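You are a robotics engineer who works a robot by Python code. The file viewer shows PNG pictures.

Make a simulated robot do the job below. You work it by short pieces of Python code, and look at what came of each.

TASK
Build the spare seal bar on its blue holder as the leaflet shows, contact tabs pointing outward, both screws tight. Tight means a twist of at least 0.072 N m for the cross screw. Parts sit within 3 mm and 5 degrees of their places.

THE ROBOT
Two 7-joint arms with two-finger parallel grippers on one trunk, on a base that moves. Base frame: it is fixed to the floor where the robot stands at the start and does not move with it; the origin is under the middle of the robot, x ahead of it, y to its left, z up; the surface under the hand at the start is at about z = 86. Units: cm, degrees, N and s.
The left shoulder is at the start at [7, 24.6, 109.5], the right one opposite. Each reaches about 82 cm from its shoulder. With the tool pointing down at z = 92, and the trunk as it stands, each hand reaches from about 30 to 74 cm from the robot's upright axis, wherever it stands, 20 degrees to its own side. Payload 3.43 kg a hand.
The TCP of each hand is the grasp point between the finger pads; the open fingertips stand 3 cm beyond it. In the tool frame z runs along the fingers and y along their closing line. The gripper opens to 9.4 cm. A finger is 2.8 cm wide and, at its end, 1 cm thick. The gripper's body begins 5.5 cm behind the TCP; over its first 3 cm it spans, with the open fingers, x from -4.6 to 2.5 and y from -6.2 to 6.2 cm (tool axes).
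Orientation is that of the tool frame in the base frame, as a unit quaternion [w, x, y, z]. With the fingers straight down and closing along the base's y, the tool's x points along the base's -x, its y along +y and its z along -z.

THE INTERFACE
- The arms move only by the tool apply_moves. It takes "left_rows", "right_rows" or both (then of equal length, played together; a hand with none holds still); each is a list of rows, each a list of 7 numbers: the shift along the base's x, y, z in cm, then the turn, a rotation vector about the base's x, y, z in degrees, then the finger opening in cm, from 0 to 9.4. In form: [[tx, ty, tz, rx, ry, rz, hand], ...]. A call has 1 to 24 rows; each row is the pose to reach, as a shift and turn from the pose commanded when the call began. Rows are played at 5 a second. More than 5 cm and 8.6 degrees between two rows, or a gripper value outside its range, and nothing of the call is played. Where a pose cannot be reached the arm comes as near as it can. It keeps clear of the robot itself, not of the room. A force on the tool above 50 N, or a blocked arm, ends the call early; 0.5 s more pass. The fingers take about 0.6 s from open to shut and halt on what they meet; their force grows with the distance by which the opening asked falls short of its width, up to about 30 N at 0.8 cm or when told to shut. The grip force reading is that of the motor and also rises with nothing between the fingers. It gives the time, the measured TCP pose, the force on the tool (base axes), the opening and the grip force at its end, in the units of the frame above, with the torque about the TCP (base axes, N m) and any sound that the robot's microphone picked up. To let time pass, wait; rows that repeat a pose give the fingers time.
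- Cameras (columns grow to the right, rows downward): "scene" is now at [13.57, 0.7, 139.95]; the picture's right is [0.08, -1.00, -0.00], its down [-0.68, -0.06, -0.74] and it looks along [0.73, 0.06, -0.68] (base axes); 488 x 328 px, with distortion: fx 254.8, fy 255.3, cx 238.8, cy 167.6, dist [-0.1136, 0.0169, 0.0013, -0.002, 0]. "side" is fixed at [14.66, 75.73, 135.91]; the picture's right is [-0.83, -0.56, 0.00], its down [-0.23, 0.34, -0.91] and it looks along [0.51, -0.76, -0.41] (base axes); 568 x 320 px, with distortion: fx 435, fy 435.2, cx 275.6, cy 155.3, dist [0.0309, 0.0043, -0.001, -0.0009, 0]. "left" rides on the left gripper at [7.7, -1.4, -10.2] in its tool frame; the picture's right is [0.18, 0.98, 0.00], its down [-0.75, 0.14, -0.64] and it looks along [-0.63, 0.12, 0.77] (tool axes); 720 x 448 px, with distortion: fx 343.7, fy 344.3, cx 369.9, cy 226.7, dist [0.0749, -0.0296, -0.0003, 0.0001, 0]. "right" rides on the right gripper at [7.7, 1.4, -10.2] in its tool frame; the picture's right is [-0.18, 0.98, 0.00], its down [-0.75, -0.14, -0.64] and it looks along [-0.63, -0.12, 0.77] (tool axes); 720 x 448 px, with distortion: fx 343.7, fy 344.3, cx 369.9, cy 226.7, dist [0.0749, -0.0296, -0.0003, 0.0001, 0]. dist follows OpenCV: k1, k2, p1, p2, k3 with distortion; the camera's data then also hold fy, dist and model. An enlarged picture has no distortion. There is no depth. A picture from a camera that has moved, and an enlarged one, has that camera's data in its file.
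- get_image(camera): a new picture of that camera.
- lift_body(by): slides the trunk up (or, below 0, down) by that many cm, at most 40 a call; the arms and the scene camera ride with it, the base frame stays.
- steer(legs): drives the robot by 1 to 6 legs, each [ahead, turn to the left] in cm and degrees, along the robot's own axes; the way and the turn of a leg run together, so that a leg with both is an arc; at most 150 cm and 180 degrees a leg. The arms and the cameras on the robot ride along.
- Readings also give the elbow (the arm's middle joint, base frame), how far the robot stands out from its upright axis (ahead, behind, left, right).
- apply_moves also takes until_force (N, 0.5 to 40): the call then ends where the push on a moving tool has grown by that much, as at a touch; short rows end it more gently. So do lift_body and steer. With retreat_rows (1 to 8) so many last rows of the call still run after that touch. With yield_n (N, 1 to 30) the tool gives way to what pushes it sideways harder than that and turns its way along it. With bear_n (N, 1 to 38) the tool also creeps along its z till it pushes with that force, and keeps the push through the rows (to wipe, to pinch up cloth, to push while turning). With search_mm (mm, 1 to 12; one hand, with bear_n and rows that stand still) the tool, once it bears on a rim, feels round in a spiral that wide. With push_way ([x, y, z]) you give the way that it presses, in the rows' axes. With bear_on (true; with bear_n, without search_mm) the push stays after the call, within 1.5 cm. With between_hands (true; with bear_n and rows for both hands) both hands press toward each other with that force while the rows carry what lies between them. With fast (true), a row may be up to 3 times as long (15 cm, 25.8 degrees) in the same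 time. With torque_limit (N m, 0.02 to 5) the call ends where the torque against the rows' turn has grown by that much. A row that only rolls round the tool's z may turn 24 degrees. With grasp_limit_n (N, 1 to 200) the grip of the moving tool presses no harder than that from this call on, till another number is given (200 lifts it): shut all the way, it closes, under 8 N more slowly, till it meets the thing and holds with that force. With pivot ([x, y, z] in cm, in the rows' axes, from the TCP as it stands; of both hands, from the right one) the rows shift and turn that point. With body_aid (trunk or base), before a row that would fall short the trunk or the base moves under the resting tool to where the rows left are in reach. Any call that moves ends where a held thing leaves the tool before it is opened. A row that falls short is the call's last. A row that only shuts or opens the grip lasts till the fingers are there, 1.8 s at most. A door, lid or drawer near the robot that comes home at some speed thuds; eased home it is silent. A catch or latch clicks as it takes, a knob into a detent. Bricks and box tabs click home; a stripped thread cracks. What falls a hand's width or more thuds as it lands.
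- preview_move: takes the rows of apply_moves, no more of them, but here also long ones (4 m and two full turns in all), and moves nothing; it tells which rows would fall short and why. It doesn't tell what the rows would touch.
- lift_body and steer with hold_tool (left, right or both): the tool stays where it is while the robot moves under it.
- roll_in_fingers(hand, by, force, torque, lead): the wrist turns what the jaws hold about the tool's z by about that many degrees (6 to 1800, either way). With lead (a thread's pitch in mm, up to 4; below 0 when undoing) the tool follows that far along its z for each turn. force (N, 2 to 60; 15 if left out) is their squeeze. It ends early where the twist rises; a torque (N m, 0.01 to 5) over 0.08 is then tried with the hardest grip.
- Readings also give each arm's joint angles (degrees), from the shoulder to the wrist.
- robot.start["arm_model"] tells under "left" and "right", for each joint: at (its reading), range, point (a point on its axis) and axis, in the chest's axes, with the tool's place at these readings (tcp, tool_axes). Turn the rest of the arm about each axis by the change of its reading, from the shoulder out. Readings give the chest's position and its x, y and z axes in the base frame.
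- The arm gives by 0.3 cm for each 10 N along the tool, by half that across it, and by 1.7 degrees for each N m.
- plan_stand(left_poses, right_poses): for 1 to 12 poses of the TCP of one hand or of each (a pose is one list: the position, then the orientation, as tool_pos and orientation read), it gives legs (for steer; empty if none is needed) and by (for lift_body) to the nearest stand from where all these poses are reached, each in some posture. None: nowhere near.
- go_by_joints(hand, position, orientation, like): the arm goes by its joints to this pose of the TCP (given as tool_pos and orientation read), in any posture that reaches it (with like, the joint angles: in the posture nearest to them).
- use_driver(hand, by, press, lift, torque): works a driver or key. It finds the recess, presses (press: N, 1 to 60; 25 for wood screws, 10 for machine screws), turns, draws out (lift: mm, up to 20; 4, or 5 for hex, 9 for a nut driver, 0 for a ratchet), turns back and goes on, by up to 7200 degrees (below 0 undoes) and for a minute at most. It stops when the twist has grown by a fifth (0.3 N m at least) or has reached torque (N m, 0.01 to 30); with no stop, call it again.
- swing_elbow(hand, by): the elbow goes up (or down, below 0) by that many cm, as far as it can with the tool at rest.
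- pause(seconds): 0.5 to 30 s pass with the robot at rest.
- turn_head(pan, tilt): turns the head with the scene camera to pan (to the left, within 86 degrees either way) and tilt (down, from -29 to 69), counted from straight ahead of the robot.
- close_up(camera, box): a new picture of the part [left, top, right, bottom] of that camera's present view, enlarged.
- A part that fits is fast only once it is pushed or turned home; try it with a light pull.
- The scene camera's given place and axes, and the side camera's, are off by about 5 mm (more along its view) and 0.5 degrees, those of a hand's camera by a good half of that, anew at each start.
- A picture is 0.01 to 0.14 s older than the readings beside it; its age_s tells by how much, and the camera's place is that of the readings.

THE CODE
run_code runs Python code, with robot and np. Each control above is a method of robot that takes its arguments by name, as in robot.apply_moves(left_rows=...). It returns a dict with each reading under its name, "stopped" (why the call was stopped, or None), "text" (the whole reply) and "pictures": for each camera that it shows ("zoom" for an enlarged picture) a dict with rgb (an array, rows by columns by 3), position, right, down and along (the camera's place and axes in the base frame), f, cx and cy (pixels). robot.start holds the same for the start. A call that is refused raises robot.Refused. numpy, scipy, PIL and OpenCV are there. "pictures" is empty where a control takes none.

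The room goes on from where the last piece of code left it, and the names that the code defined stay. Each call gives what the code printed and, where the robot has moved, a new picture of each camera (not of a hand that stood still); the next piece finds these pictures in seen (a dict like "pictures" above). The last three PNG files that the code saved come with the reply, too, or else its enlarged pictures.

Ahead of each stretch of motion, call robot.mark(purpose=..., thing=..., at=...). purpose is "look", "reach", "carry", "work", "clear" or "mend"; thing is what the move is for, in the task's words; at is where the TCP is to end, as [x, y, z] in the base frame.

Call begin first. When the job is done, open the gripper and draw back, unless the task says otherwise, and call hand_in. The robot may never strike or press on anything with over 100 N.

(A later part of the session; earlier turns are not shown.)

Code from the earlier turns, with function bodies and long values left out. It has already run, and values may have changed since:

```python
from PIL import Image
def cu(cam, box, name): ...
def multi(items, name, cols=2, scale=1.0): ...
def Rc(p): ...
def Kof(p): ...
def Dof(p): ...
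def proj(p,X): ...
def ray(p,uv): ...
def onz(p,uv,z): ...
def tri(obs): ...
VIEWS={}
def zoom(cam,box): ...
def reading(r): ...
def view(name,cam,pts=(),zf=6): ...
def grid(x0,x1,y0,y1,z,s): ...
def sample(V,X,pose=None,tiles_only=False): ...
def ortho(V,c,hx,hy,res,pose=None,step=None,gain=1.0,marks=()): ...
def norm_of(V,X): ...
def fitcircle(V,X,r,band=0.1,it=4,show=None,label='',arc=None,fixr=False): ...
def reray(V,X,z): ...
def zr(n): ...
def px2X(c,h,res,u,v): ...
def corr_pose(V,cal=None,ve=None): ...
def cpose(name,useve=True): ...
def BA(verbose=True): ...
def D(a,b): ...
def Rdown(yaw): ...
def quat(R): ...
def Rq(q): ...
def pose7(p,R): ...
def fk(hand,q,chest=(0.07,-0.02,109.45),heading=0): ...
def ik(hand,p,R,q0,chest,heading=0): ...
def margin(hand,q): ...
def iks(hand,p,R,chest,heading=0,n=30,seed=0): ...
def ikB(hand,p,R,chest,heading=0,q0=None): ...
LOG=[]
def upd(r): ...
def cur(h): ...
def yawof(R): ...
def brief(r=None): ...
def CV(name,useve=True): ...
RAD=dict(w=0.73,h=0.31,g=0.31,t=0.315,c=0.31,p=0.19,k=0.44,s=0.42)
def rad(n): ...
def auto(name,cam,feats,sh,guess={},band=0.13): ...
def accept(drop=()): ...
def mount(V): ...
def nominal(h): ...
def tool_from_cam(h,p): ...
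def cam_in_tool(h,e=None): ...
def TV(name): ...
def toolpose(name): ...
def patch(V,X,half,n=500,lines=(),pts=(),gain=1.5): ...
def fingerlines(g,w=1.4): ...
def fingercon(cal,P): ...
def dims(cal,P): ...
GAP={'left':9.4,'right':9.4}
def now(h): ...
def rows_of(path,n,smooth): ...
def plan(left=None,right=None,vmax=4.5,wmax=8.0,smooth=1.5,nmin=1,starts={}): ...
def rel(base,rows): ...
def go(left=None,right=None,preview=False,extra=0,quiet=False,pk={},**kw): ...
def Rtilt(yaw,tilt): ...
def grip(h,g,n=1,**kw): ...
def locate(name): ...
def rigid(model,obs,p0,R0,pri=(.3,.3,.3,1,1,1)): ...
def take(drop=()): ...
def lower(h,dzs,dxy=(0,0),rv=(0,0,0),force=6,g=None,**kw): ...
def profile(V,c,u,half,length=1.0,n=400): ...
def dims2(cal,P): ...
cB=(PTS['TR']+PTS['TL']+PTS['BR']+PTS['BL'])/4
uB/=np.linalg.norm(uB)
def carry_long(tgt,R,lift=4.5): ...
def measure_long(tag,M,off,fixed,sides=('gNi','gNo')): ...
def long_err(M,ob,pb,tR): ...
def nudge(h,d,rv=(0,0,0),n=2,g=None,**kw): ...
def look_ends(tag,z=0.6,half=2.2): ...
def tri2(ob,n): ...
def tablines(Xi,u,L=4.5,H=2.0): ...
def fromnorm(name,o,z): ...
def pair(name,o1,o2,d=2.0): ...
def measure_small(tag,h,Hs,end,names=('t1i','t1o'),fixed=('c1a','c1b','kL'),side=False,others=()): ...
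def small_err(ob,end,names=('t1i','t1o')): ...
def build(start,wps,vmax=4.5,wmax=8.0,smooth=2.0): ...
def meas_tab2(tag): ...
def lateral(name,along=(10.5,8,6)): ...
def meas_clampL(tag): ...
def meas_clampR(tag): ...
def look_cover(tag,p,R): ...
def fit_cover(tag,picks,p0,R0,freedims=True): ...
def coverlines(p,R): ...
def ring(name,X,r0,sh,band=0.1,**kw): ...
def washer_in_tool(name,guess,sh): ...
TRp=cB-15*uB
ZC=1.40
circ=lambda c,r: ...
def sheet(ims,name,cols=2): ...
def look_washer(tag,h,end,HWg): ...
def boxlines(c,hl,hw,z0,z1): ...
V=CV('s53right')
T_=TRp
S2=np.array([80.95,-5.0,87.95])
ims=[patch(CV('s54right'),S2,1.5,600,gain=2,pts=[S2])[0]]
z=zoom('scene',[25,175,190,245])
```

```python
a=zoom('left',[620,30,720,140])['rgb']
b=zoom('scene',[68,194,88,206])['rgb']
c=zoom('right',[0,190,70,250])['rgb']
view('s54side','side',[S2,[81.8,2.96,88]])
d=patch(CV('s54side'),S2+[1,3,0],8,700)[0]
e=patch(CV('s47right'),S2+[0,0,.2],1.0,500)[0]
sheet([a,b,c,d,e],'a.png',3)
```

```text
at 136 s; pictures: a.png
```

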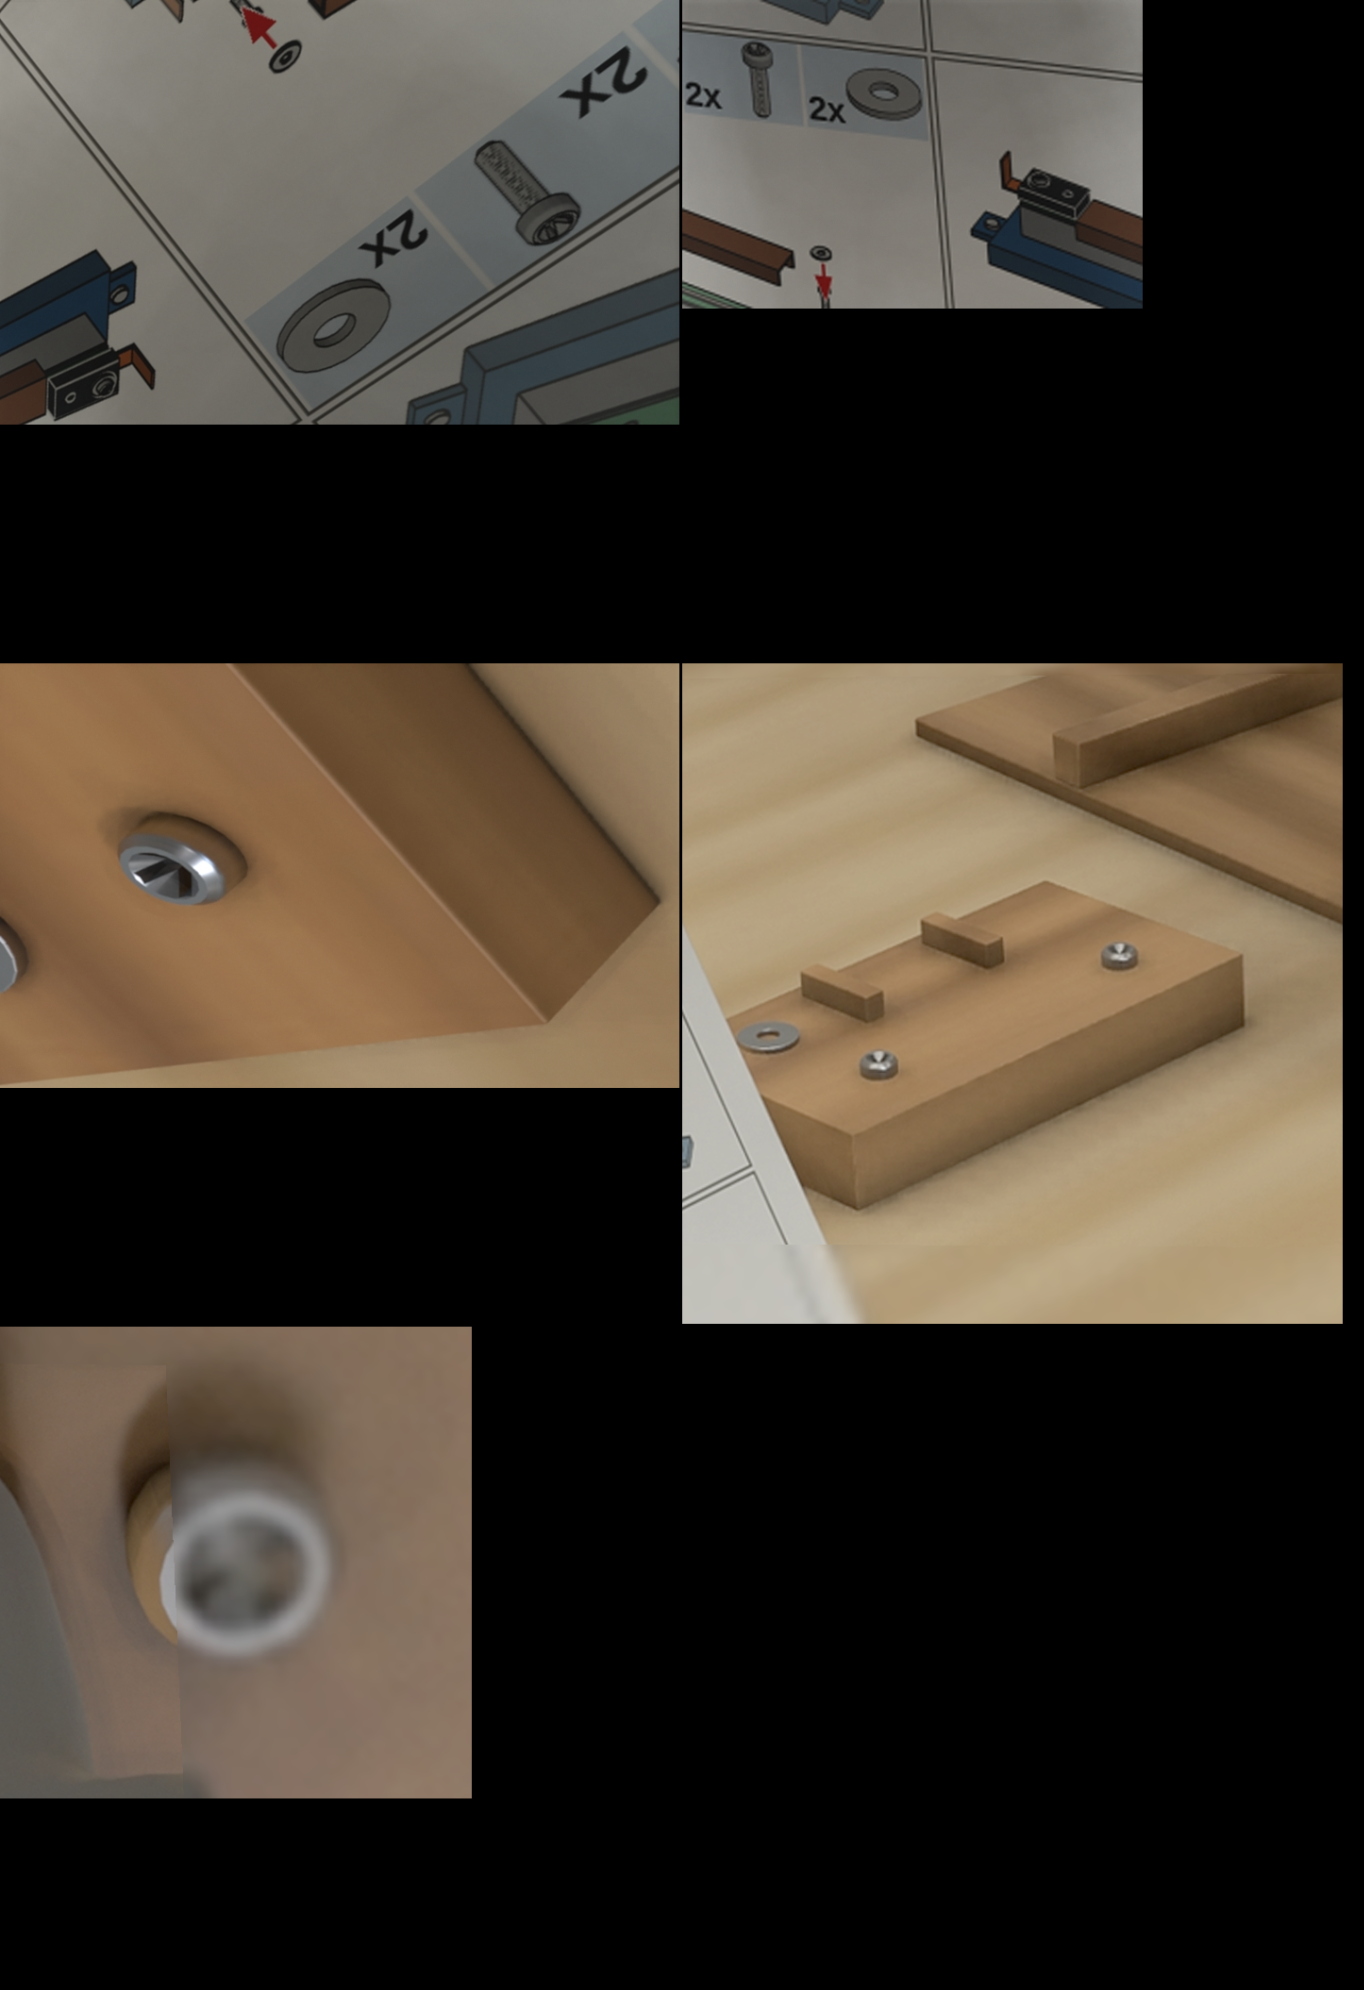

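```python
RS=Rdown(98)
S2=np.array([81.1,-5.0,87.9])
robot.mark(purpose='reach',thing='screw',at=[81.1,-5.0,91.0])
wps=[(np.array([72,-2.8,97.5]),Rdown(93),1.8),(S2+[-0.6,0.1,7.0],RS,1.6),(S2+[0,0,4.6],RS,1.6,1.5)]
go(right=wps,preview=True)
r=go(right=wps)
view('s55right','right',[S2,S2+[0,0,.4],[85.2,3.1,88],[81.9,3,88]])
sheet([patch(CV('s55right'),S2+[0,0,.2],1.5,800,gain=2,pts=[S2,S2+[0,0,.4]])[0],ortho(CV('s55right'),np.array([82.5,-1,87.9]),6,7.5,0.015,step=2,gain=1.6)],'a.png',2)
```

```text
9 rows: every row is in reach
t 138.4 stopped None
  left [55.87, 46.91, 103.95] yaw -87.89 z [ 0.024 -0.422 -0.906] gap 4.48 grip 0.2 F [-0.5, -0.7, 0.6] T [-0.02, 0.01, 0.04] q [138.1, 106.7, 70.7, 107.9, -3.0, -152.2, -9.3]
  right [81.15, -5.13, 92.29] yaw 97.87 z [-0.     0.003 -1.   ] gap 1.61 grip 0.1 F [0.3, 0.5, 0.9] T [0.0, 0.01, -0.01] q [106.8, 12.4, 65.4, 67.0, -38.2, -93.3, -21.3]
   ["right joints allow a turn about the tool's z of: [230.0, -170.0]"]
   right 9 rows; at [81.056 -5.114 92.365] yaw 97.60 miss [-0.044 -0.114 -0.135] [ 0.258  0.1   -0.401]
at 138 s; pictures: scene, right, side, a.png
```

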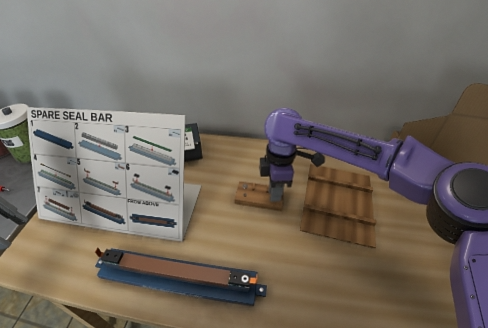

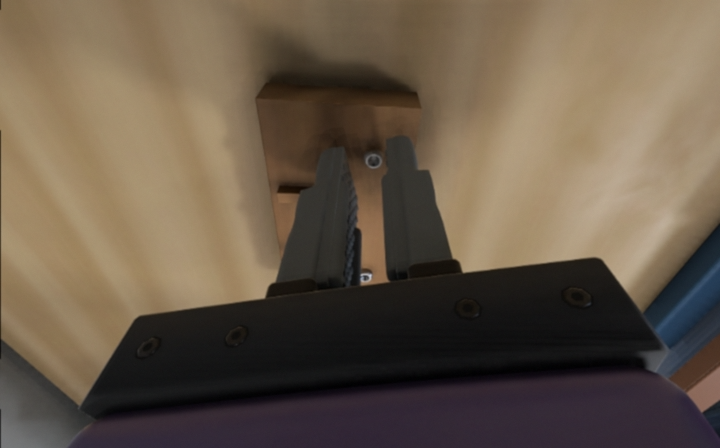

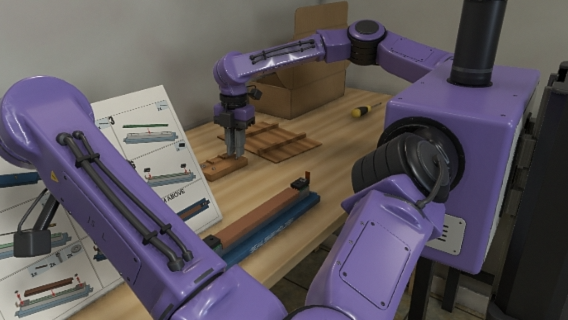

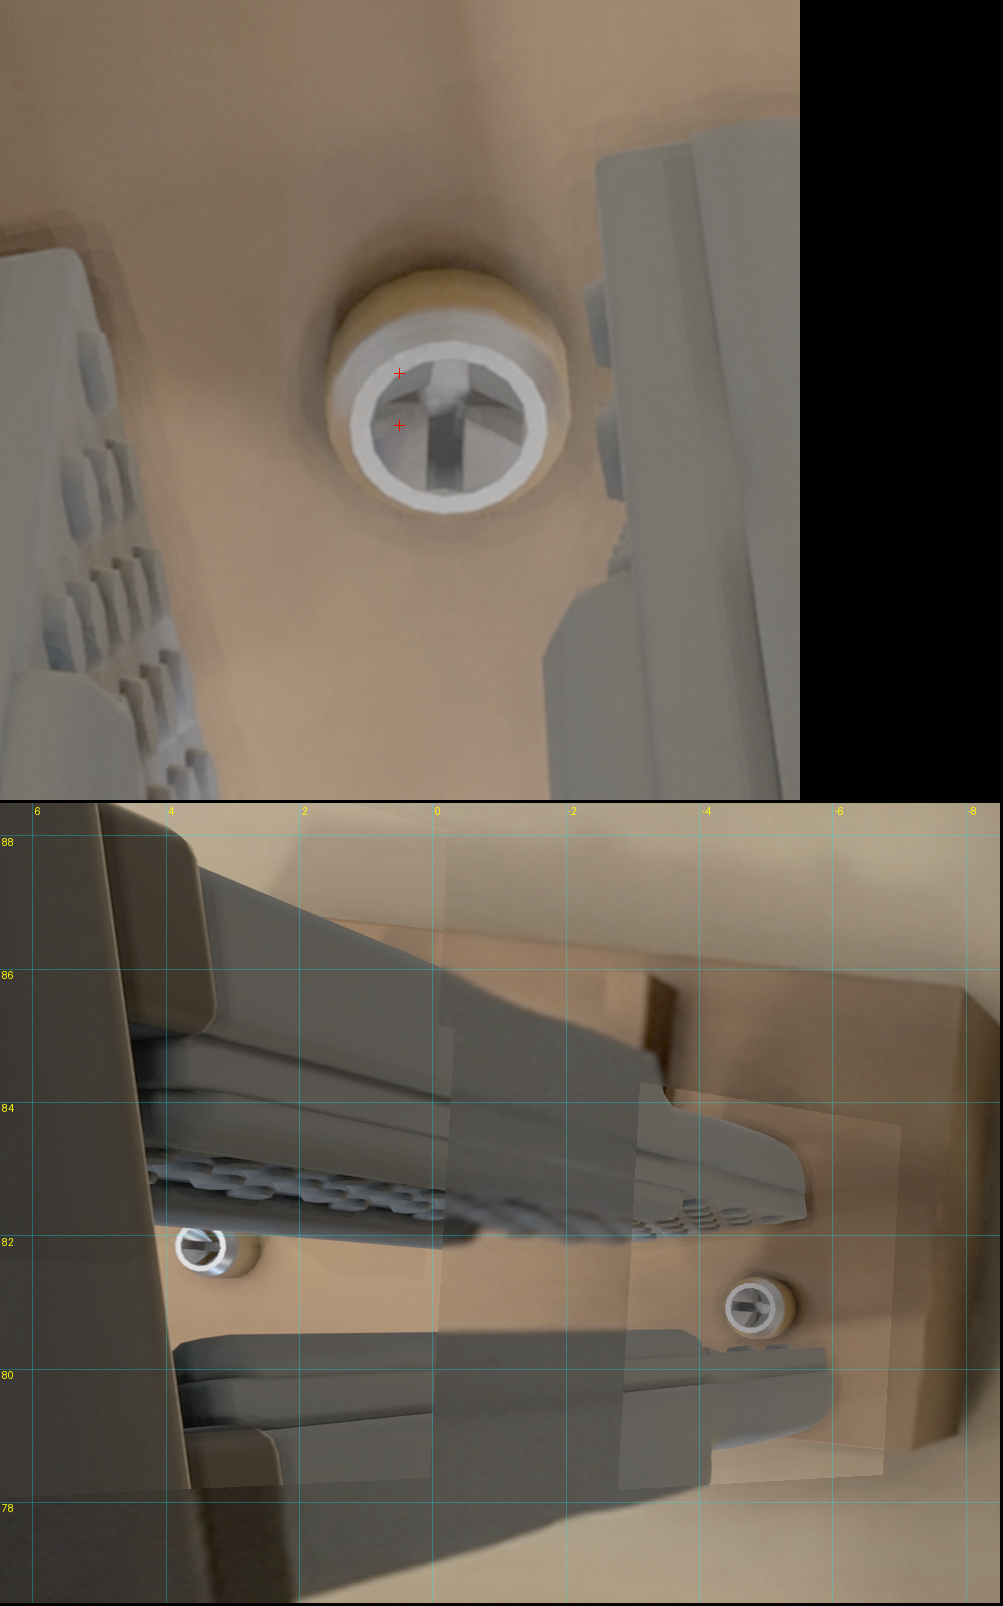

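```python
sh=[]
V=CV('s55right')
X,rr,e=fitcircle(V,np.array([80.92,-5.0,88.3]),0.365,band=0.06,show=sh,label='top')
X2,r2,e2=fitcircle(V,np.array([80.92,-5.0,88.3]),0.29,band=0.04,show=sh,label='top')
print(X,rr,e,X2,r2,e2)
tp,tR=toolpose('s55right'); print(tp,tR.inv().apply(X-tp))
sheet(sh+[patch(V,X-[0,0,.2],0.9,500,lines=[circ(X,.365),circ(X-[0,0,.4],.45),circ(X-[0,0,.13],.45)],gain=2)[0]],'a.png',3)
print([ (l['time'] if 'time' in l else None) for l in LOG[-3:]], LOG[-1].keys() if isinstance(LOG[-1],dict) else type(LOG[-1]))
for n in ['s47right','s48right']:
    print(n,toolpose(n)[0])
```

```text
[80.92  -4.981 88.3  ] 0.36575027662168735 0.0004476856786615191 [80.92  -4.981 88.3  ] 0.2896675597876977 0.000759238012107144
[81.056 -5.114 92.365] [-0.131  0.112  4.065]
[134.3, 135.9, 138.4] dict_keys(['stopped', 'text', 'time', 'left_tool_pos', 'left_orientation', 'left_contact_force', 'left_torque', 'left_finger_gap', 'left_finger_force', 'left_joint angles', 'left_elbow', 'right_tool_pos', 'right_orientation', 'right_contact_force', 'right_torque', 'right_finger_gap', 'right_finger_force', 'right_joint angles', 'right_elbow', "right joints allow a turn about the tool's z of", 'trunk travel left (down, up)', 'robot x, y, heading', 'stands out', 'chest position', 'chest axes', 'head pan, tilt'])
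s47right [81.975 -2.044 91.021]
s48right [82.101 -2.198 90.946]
at 138 s; pictures: a.png
```

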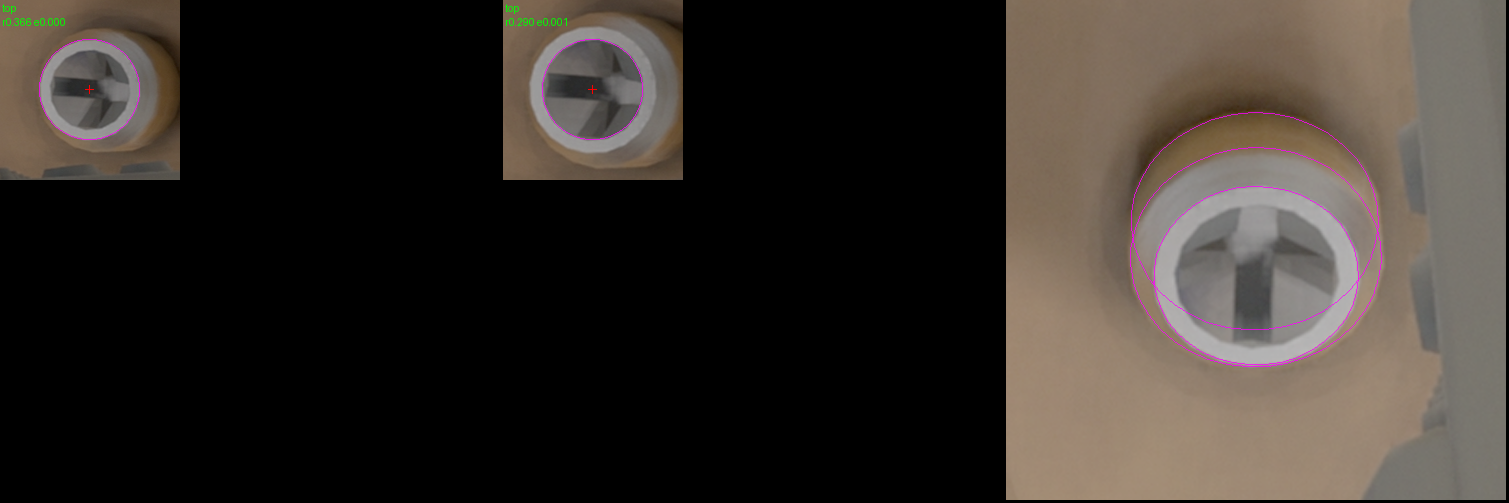

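```python
RAD['S']=0.366
r=lower('right',[0.5,0.95,1.2,1.35,1.47,1.58],dxy=(-0.14,0.13),force=2.5)
def head_in_tool(name,guess,sh):
    h=VIEWS[name]['cam']; tp,tR=toolpose(name); view(name,h,[tp+tR.apply(guess)]); T=TV(name)
    X,rr,e=fitcircle(T,guess,0.33,band=0.25,it=2)
    X1,r1,e1=fitcircle(T,X,0.366,band=0.04,show=sh,label=name)
    X2,r2,e2=fitcircle(T,X1,0.29,band=0.04,show=sh,label=name)
    c=T['full']['position']; Xs=c+(X1-c)*0.366/r1; Xs2=c+(X2-c)*0.29/r2
    print(name,'head',X1,'r %.4f e %.3f'%(r1,e1),X2,'r %.4f'%r2,'by size',Xs,Xs2); return X1,Xs
view('s56right','right',[X])
sh=[]; H,Hs=head_in_tool('s56right',np.array([0,0,2.66]),sh)
sheet(sh+[patch(TV('s56right'),np.array([0,0,2.8]),1.6,700,pts=[[0,0,2.66]],gain=2)[0]],'a.png',3)
```

```text
t 140.3 stopped stopped in row 6 (right hand): the force on the tool changed by as much as was asked; the commanded pose now lies on the row's line, as far along as the tool got
  left [55.86, 46.9, 103.96] yaw -87.89 z [ 0.024 -0.422 -0.906] gap 4.48 grip 0.1 F [-0.3, -1.1, 0.5] T [-0.02, 0.04, -0.02] q [138.3, 106.9, 70.2, 108.0, -3.5, -151.9, -9.7]
  right [80.98, -4.88, 90.96] yaw 97.87 z [-0.     0.003 -1.   ] gap 1.61 grip 0.1 F [0.3, -0.5, 0.7] T [-0.01, 0.03, 0.0] q [104.7, 12.6, 66.3, 67.4, -40.7, -92.4, -20.8]
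   ["right joints allow a turn about the tool's z of: [230.0, -170.0]", "stopped in row 6 (right hand): the force on the tool changed by as much as was asked; the commanded pose now lies on the row's line, as far along as the tool got"]
   cam-based [80.981 -5.006 90.975] yaw 97.65 [-0.     0.003 -1.   ]
s56right head [0.077 0.009 2.66 ] r 0.3626 e 0.001 [0.078 0.009 2.66 ] r 0.2869 by size [ 0.006 -0.004  2.779] [-0.003 -0.005  2.797]
at 140 s; pictures: scene, right, side, a.png
```

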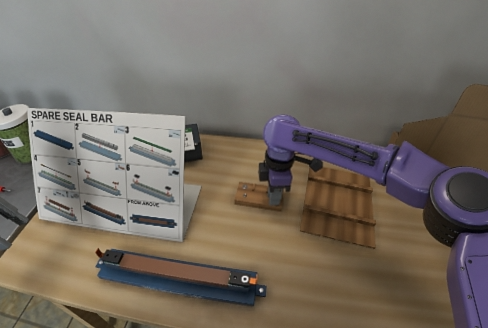

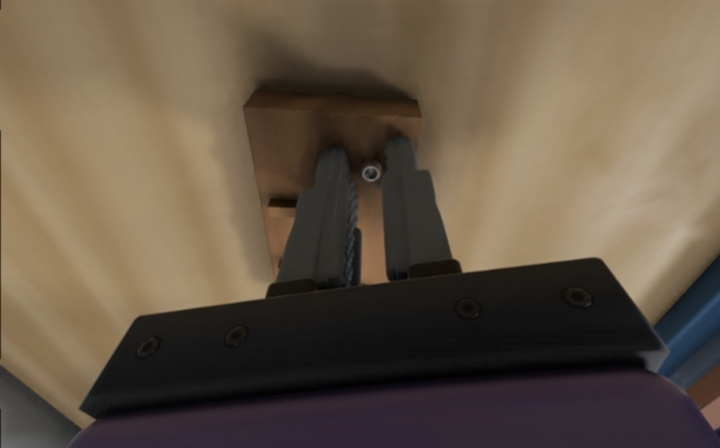

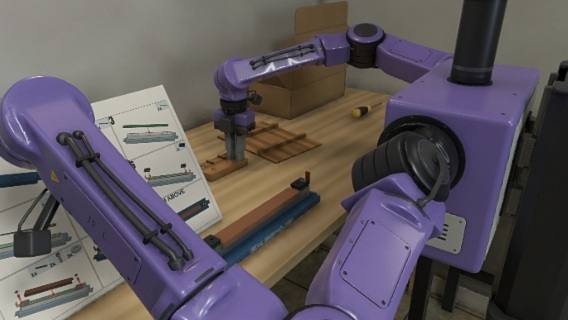

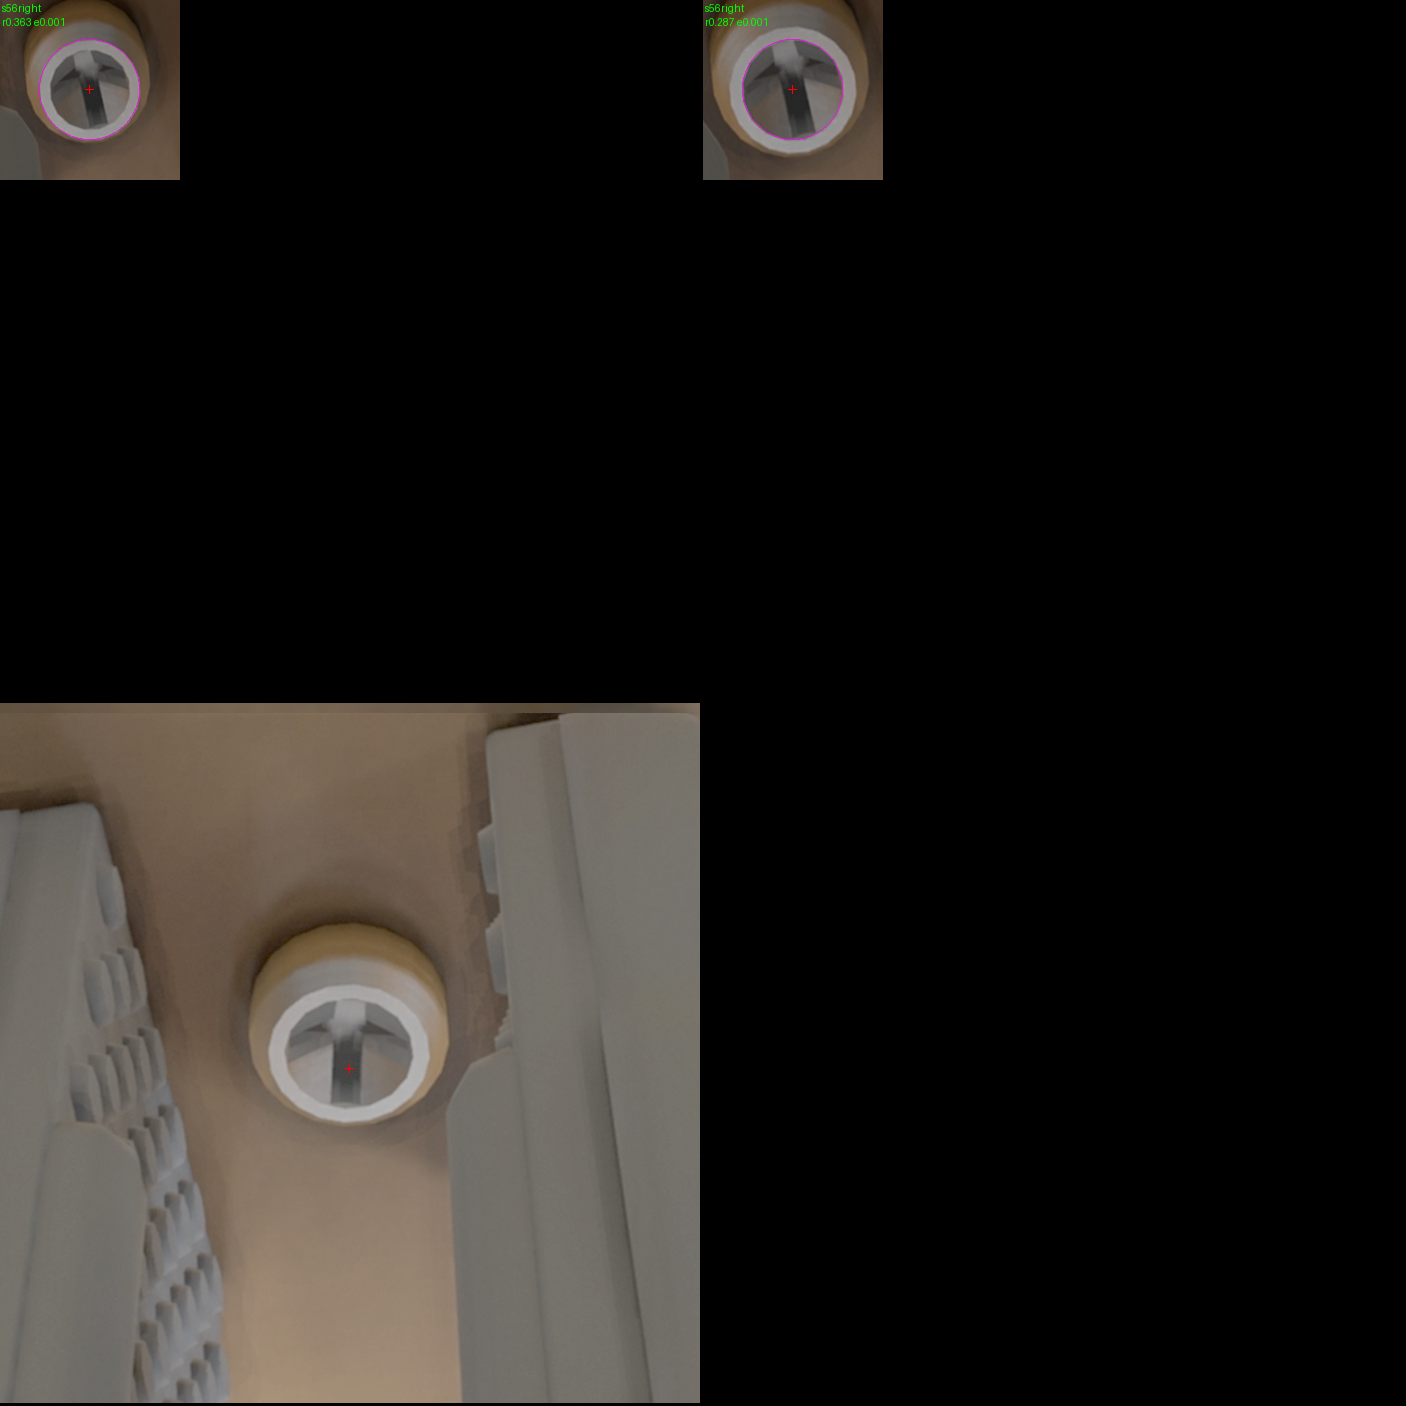

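```python
r=upd(robot.apply_moves(right_rows=[[0,0,0,0,0,0,1.6],[0,0,0,0,0,0,1.6],[0,0,0,0,0,0,0]],bear_n=2.5,grasp_limit_n=15)); GAP['right']=0; brief()
view('s57right','right',[X])
sh=[]; H,Hs=head_in_tool('s57right',np.array([0.03,0,2.7]),sh)
sheet(sh+[patch(TV('s57right'),np.array([0,0,2.8]),1.6,600,pts=[[0,0,2.7]],gain=2)[0]],'a.png',3)
print(now('right')[0])
```

```text
t 141.6 stopped None
  left [55.84, 46.91, 103.96] yaw -87.97 z [ 0.024 -0.422 -0.906] gap 4.48 grip 0.1 F [0.4, 0.5, 0.6] T [0.03, -0.02, 0.0] q [138.3, 106.9, 70.2, 108.0, -3.5, -151.9, -9.7]
  right [80.98, -4.84, 90.96] yaw 97.87 z [ 0.001  0.002 -1.   ] gap 0.82 grip 22.6 F [-0.8, -0.2, 1.3] T [0.0, 0.01, 0.0] q [104.8, 12.5, 66.2, 67.3, -40.8, -92.3, -20.8]
   ["right joints allow a turn about the tool's z of: [230.0, -170.0]"]
s57right head [-0.078 -0.15   2.7  ] r 0.3318 e 0.010 [-0.059 -0.127  2.7  ] r 0.3036 by size [-0.877 -0.307  4.026] [ 0.287 -0.06   2.125]
[80.98  -4.967 90.977]
at 142 s; pictures: scene, right, side, a.png
```

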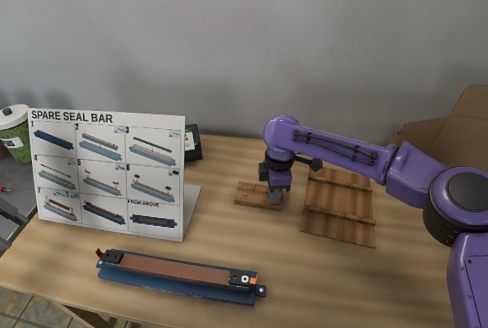

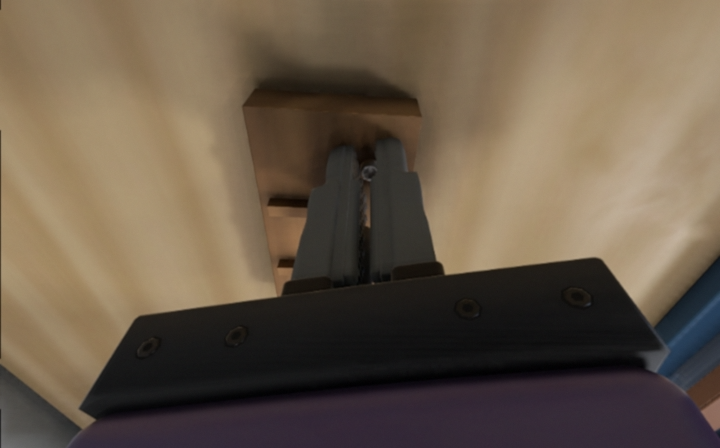

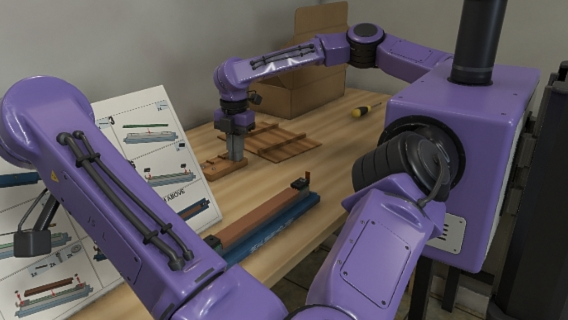

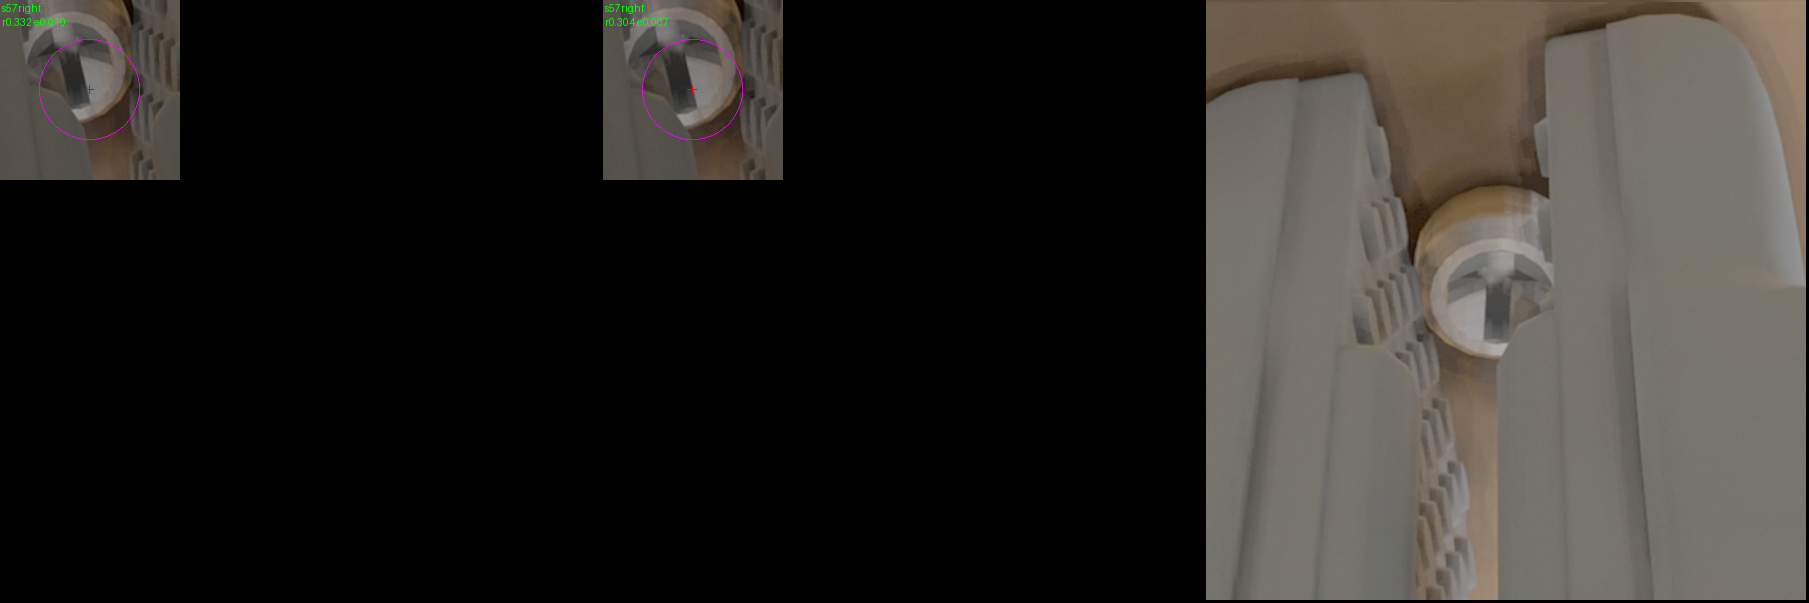

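```python
p0,R0=now('right')
tgt=TRp+np.array([-0.10,0,0]); tgt[2]=97.6
robot.mark(purpose='carry',thing='screw',at=[float(tgt[0]),float(tgt[1]),95.0])
wps=[(p0+[0,0,0.6],R0,0,0.4),(p0+[0,0,2.6],R0,0,0.7),(p0+[-1,0.2,5.5],R0,0,2.0),(np.array([61,0.3,99.0]),Rdown(97),0,4.0),(tgt+[0.3,0,0.5],Rdown(97),0,2.0),(tgt,Rdown(97),0,0.6)]
r=go(right=wps)
sh=[]
auto('s58right','right',['kR'],sh); accept(); locate('s58right')
tp,tR=toolpose('s58right'); print(tp-TRp)
view('s58right','right',[tp+tR.apply([0,0,4]),TRp+[0,0,1.5]])
view('s58side','side',[tp+tR.apply([0,0,4])]); view('s58left','left',[tp+tR.apply([0,0,4])]); view('s58scene','scene',[tp+tR.apply([0,0,4])])
Xc=tp+tR.apply([0,0,4.3])
ax=[[tp+tR.apply([0,0,2.7]),tp+tR.apply([0,0,5.1])]]
sheet([patch(CV('s58right'),Xc,2.0,900,gain=2.2,lines=ax)[0],patch(CV('s58side'),Xc,3,900,gain=1.8)[0],patch(CV('s58left'),Xc,3,900,gain=2)[0],patch(CV('s58scene'),Xc,3,900,gain=2)[0]],'a.png',2)
```

```text
t 145.2 stopped None
  left [55.88, 46.9, 103.96] yaw -87.83 z [ 0.023 -0.423 -0.906] gap 4.48 grip 0.0 F [0.8, -0.2, -0.1] T [-0.03, 0.0, 0.01] q [138.3, 107.0, 70.2, 108.0, -3.6, -151.8, -9.7]
  right [57.17, 1.52, 97.4] yaw 97.22 z [-0.004  0.001 -1.   ] gap 0.82 grip 22.2 F [-0.6, 0.2, 0.0] T [0.0, -0.03, 0.02] q [127.2, 16.9, 70.1, 115.2, -35.2, -83.0, 12.9]
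   ["right joints allow a turn about the tool's z of: [210.0, -240.0]"]
   right 16 rows; at [57.163  1.452 97.5  ] yaw 97.10 miss [ 0.122  0.187 -0.1  ] [0.088 0.271 0.101]
s58right kR [57.04  -2.409 86.688] d [0.092 0.002] r 0.462 e 0.007
locate s58right [-0.069 -0.002 -0.001 -0.001  0.047  0.009] res 0.00506280897293965
[-0.057  0.185  7.607]
at 145 s; pictures: scene, right, side, a.png
```

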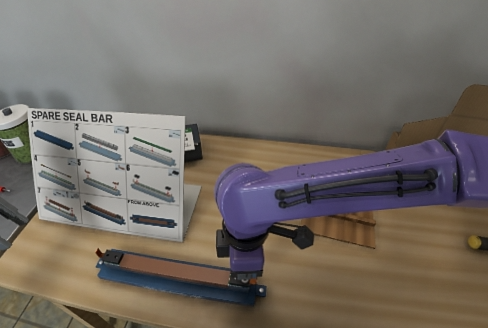

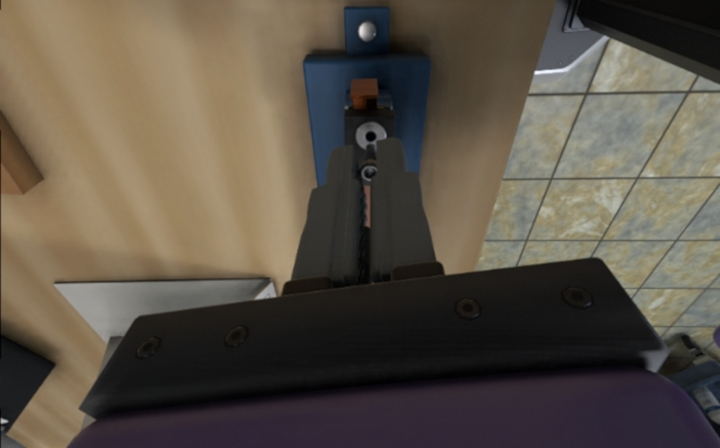

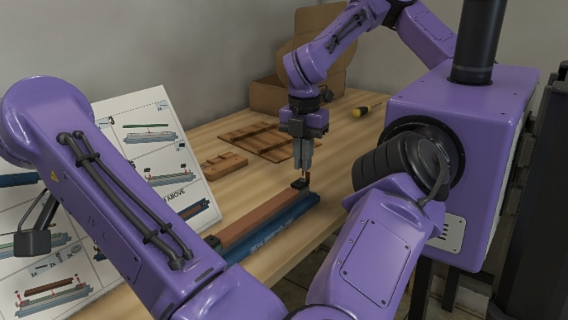

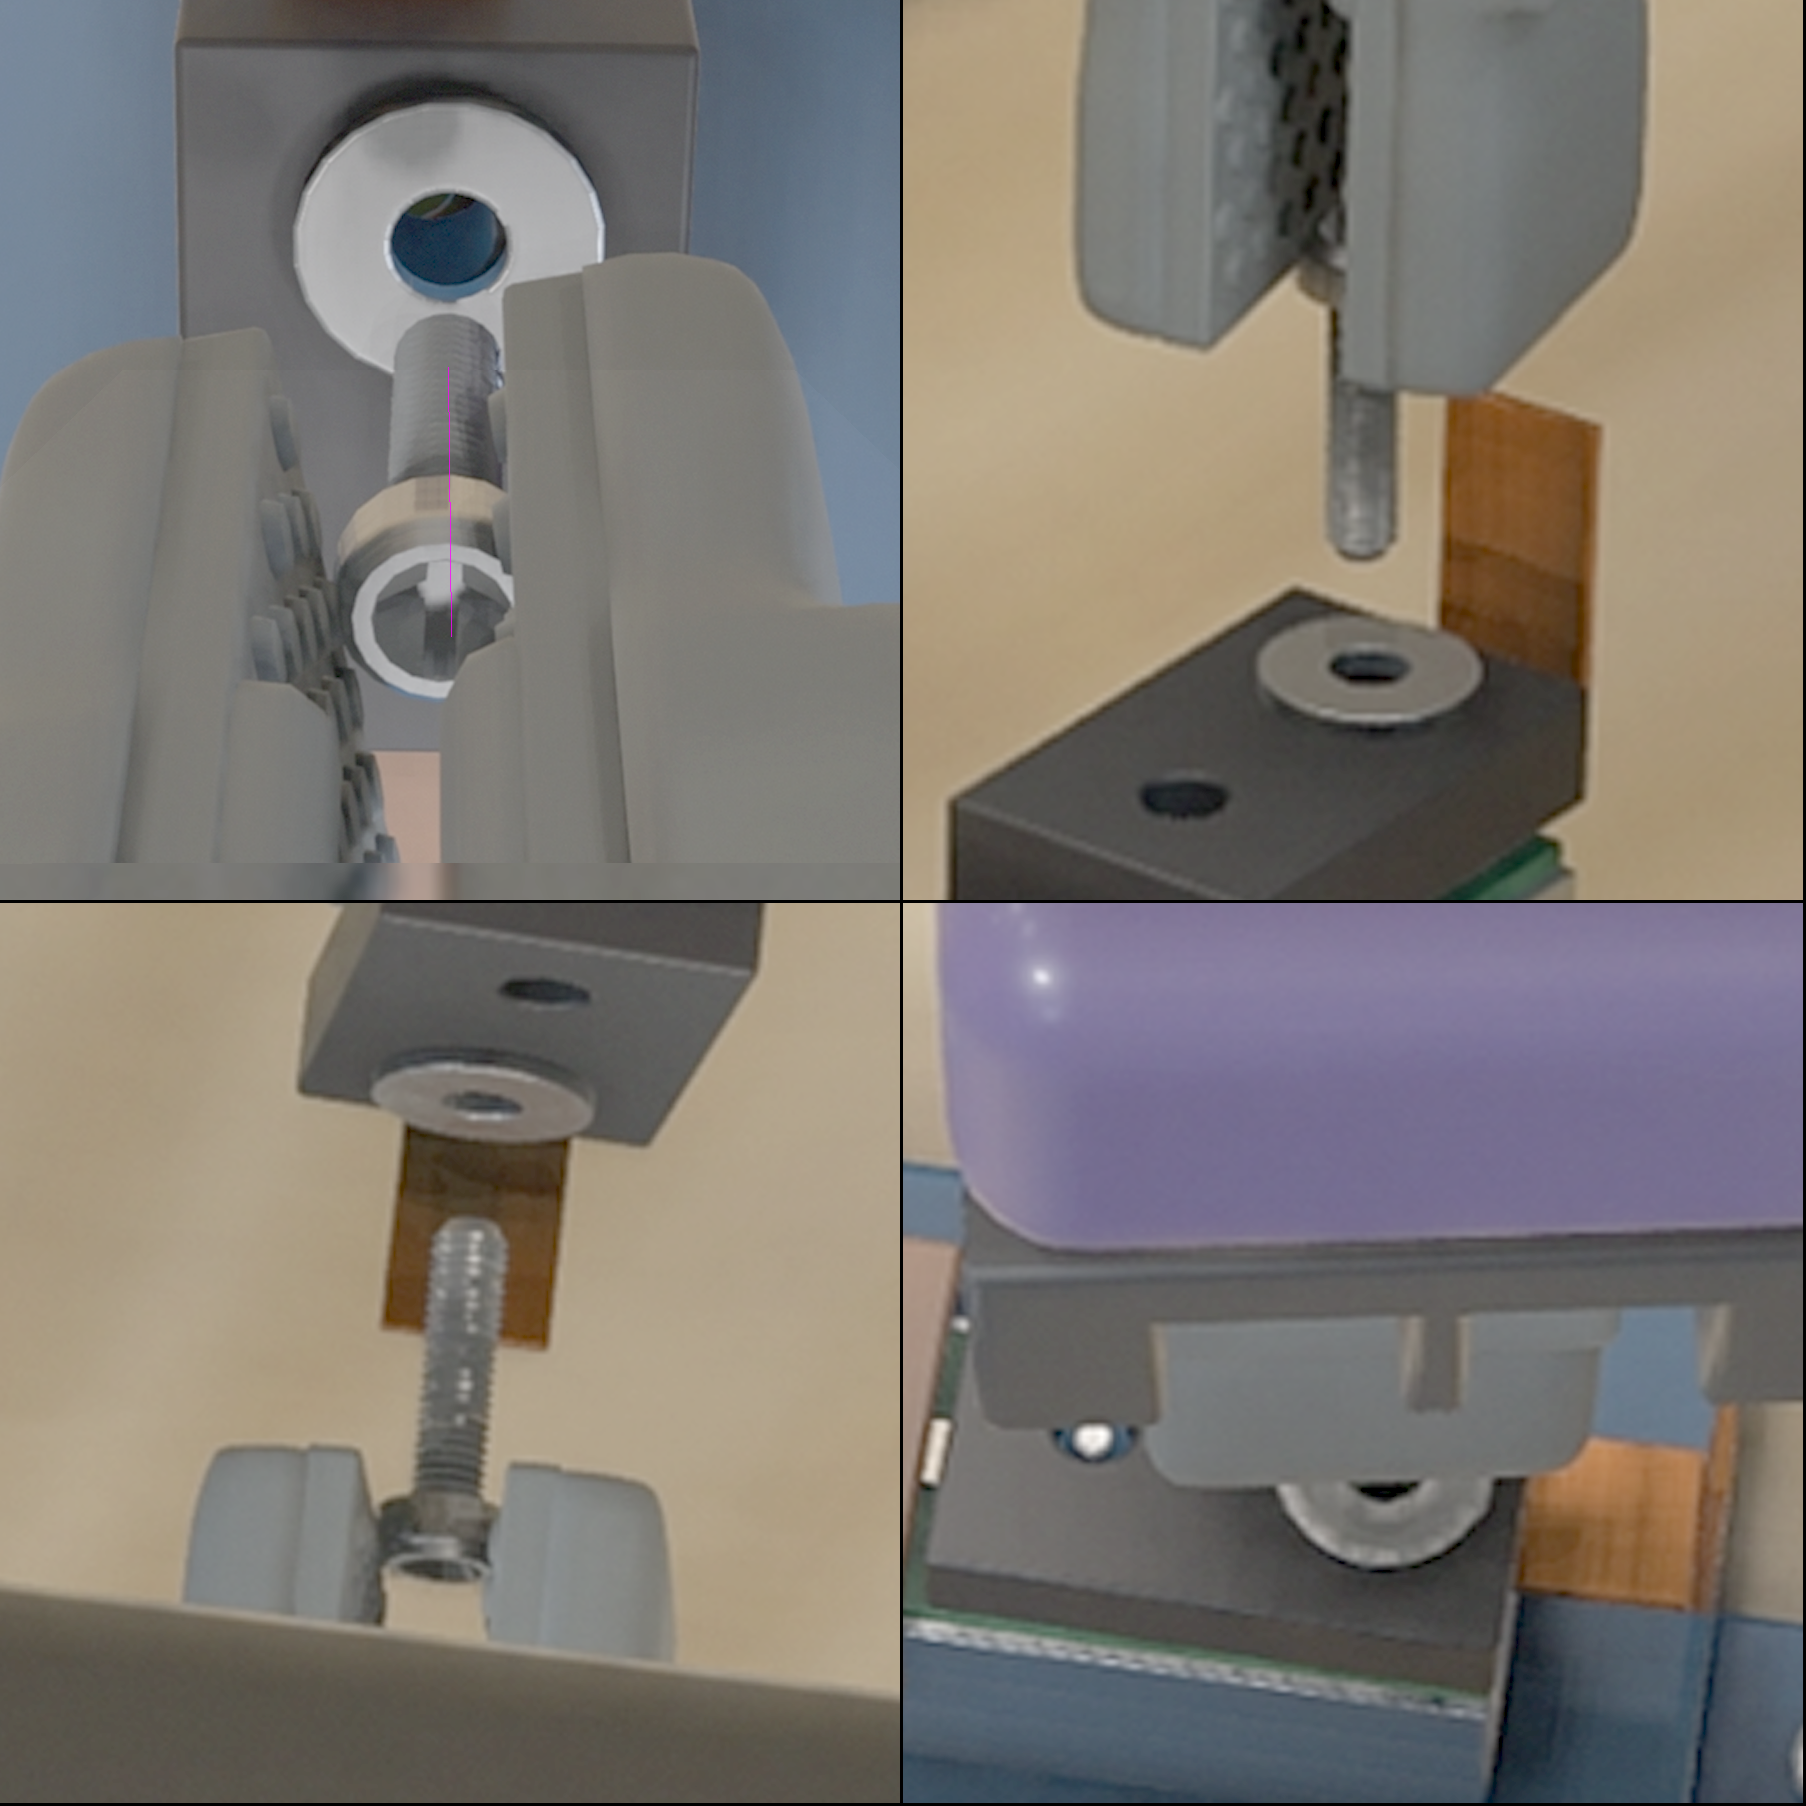

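```python
sh=[]
Wg=TRp+np.array([-0.1,0,1.58])
W,rr,e=fitcircle(CV('s58right'),Wg,0.29,band=0.08,show=sh,label='hole'); W2,rr2,e2=fitcircle(CV('s58right'),W,0.742,band=0.05,show=sh,label='out')
print(W-TRp,rr,e,W2-TRp,rr2,e2)
def pray(vc,uv):
    d=vc['along']+vc['right']*(uv[0]-vc['cx'])/vc['f']+vc['down']*(uv[1]-vc['cy'])/vc['f']; return d/np.linalg.norm(d)
def rel_tri(obs,W):
    """obs: (vc, ref pixel or None, target pixel, weight)"""
    A=np.zeros((3,3)); b=np.zeros(3); L=[]
    for vc,pw,pt,wt in obs:
        c=np.array(vc['position'],float)
        if pw is not None:
            d=pray(vc,pw); c=W-d*((W-c)@d)
        d=pray(vc,pt); M=np.eye(3)-np.outer(d,d); A+=wt*M; b+=wt*M@c; L.append((M,c))
    X=np.linalg.solve(A,b); return X,[float(np.linalg.norm(M@(X-c))) for M,c in L]
vr=patch(CV('s58right'),Xc,2.0,900)[1]; vs=patch(CV('s58side'),Xc,3,900)[1]; vl=patch(CV('s58left'),Xc,3,900)[1]
tip,res=rel_tri([(vr,None,(445,362),1),(vs,(467,667),(459,537),1),(vl,(483,200),(470,340),1)],W)
head,res2=rel_tri([(vr,None,(437,622),1),(vl,(483,200),(442,665),1)],W)
print('tip-W',tip-W,res,'head-W',head-W,res2,'len',np.linalg.norm(tip-head))
print('in tool: tip',tR.inv().apply(tip-tp),'head',tR.inv().apply(head-tp))
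sheet(sh,'a.png',3)
```

```text
[-0.103  0.013  1.58 ] 0.285782844558826 0.001607128792742829 [-0.102  0.007  1.58 ] 0.7525339847775768 0.0027366256374101727
tip-W [0.026 0.106 1.02 ] [0.006477360378582339, 0.007476333410156869, 0.012194806587215248] head-W [0.079 0.129 3.286] [0.00665444541996629, 0.006654445419980594] len 2.266594487567195
in tool: tip [0.074 0.001 5.007] head [ 0.053 -0.041  2.741]
at 145 s; pictures: a.png
```

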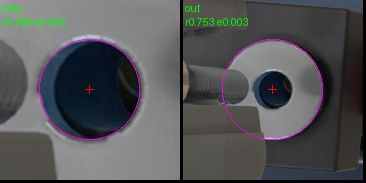

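```python
TIP=np.array([0.074,0.001,5.007]); WR=W.copy()
def look_screw(tag,h,end,Wg,TIP,others=('side',)):
    sh=[]; k='kR' if end<0 else 'kL'; T_=cB+15*end*uB
    auto(tag+h,h,[k],sh); accept(); locate(tag+h)
    tp,tR=toolpose(tag+h); tip=tp+tR.apply(TIP)
    view(tag+h,h,[Wg,tp+tR.apply([0,0,2.7]),T_+[0,0,ZC]+1.5*end*uB])
    W2,rr2,e2=fitcircle(CV(tag+h),Wg,0.75,band=0.08,show=sh,label='out')
    print('tip - thread',tip-T_,' washer - thread',W2-T_,'r %.3f e %.3f'%(rr2,e2),' tip - washer',tip-W2)
    ims=[patch(CV(tag+h),Wg+0.5*end*uB,2.2,900,gain=2.2,lines=[circ(W2,.75),circ(T_+[0,0,1.58],.25)])[0]]
    for c in others:
        view(tag+c,c,[Wg]); ims.append(patch(CV(tag+c),Wg+[0,0,.5],2.5,900,gain=2)[0])
    sheet(ims,'a.png',2)
    return tip,W2
r=lower('right',[0.35,0.6,0.72],dxy=(-0.03,-0.11),force=2)
tip,WR=look_screw('s59','right',-1,WR,TIP,('side','left'))
```

```text
t 146.2 stopped None
  left [55.87, 46.92, 103.95] yaw -87.83 z [ 0.023 -0.423 -0.906] gap 4.48 grip 0.0 F [-0.2, 0.3, 0.0] T [-0.01, 0.03, -0.04] q [138.3, 107.0, 70.2, 108.0, -3.6, -151.8, -9.7]
  right [57.1, 1.25, 96.86] yaw 97.29 z [-0.004  0.001 -1.   ] gap 0.82 grip 22.3 F [-0.3, -0.4, 0.7] T [-0.04, -0.05, 0.02] q [126.7, 17.0, 69.4, 115.7, -36.4, -81.9, 12.9]
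   ["right joints allow a turn about the tool's z of: [210.0, -240.0]"]
   cam-based [57.018  1.238 96.675] yaw 97.20 [-0.007  0.001 -1.   ]
s59right kR [56.953 -2.521 86.688] d [ 0.005 -0.11 ] r 0.459 e 0.007
locate s59right [-0.004  0.082  0.014  0.055  0.003  0.001] res 0.005203330815985268
tip - thread [-0.154  0.001  1.798]  washer - thread [-0.108 -0.032  1.58 ] r 0.743 e 0.004  tip - washer [-0.046  0.032  0.218]
at 146 s; pictures: scene, right, side, a.png
```

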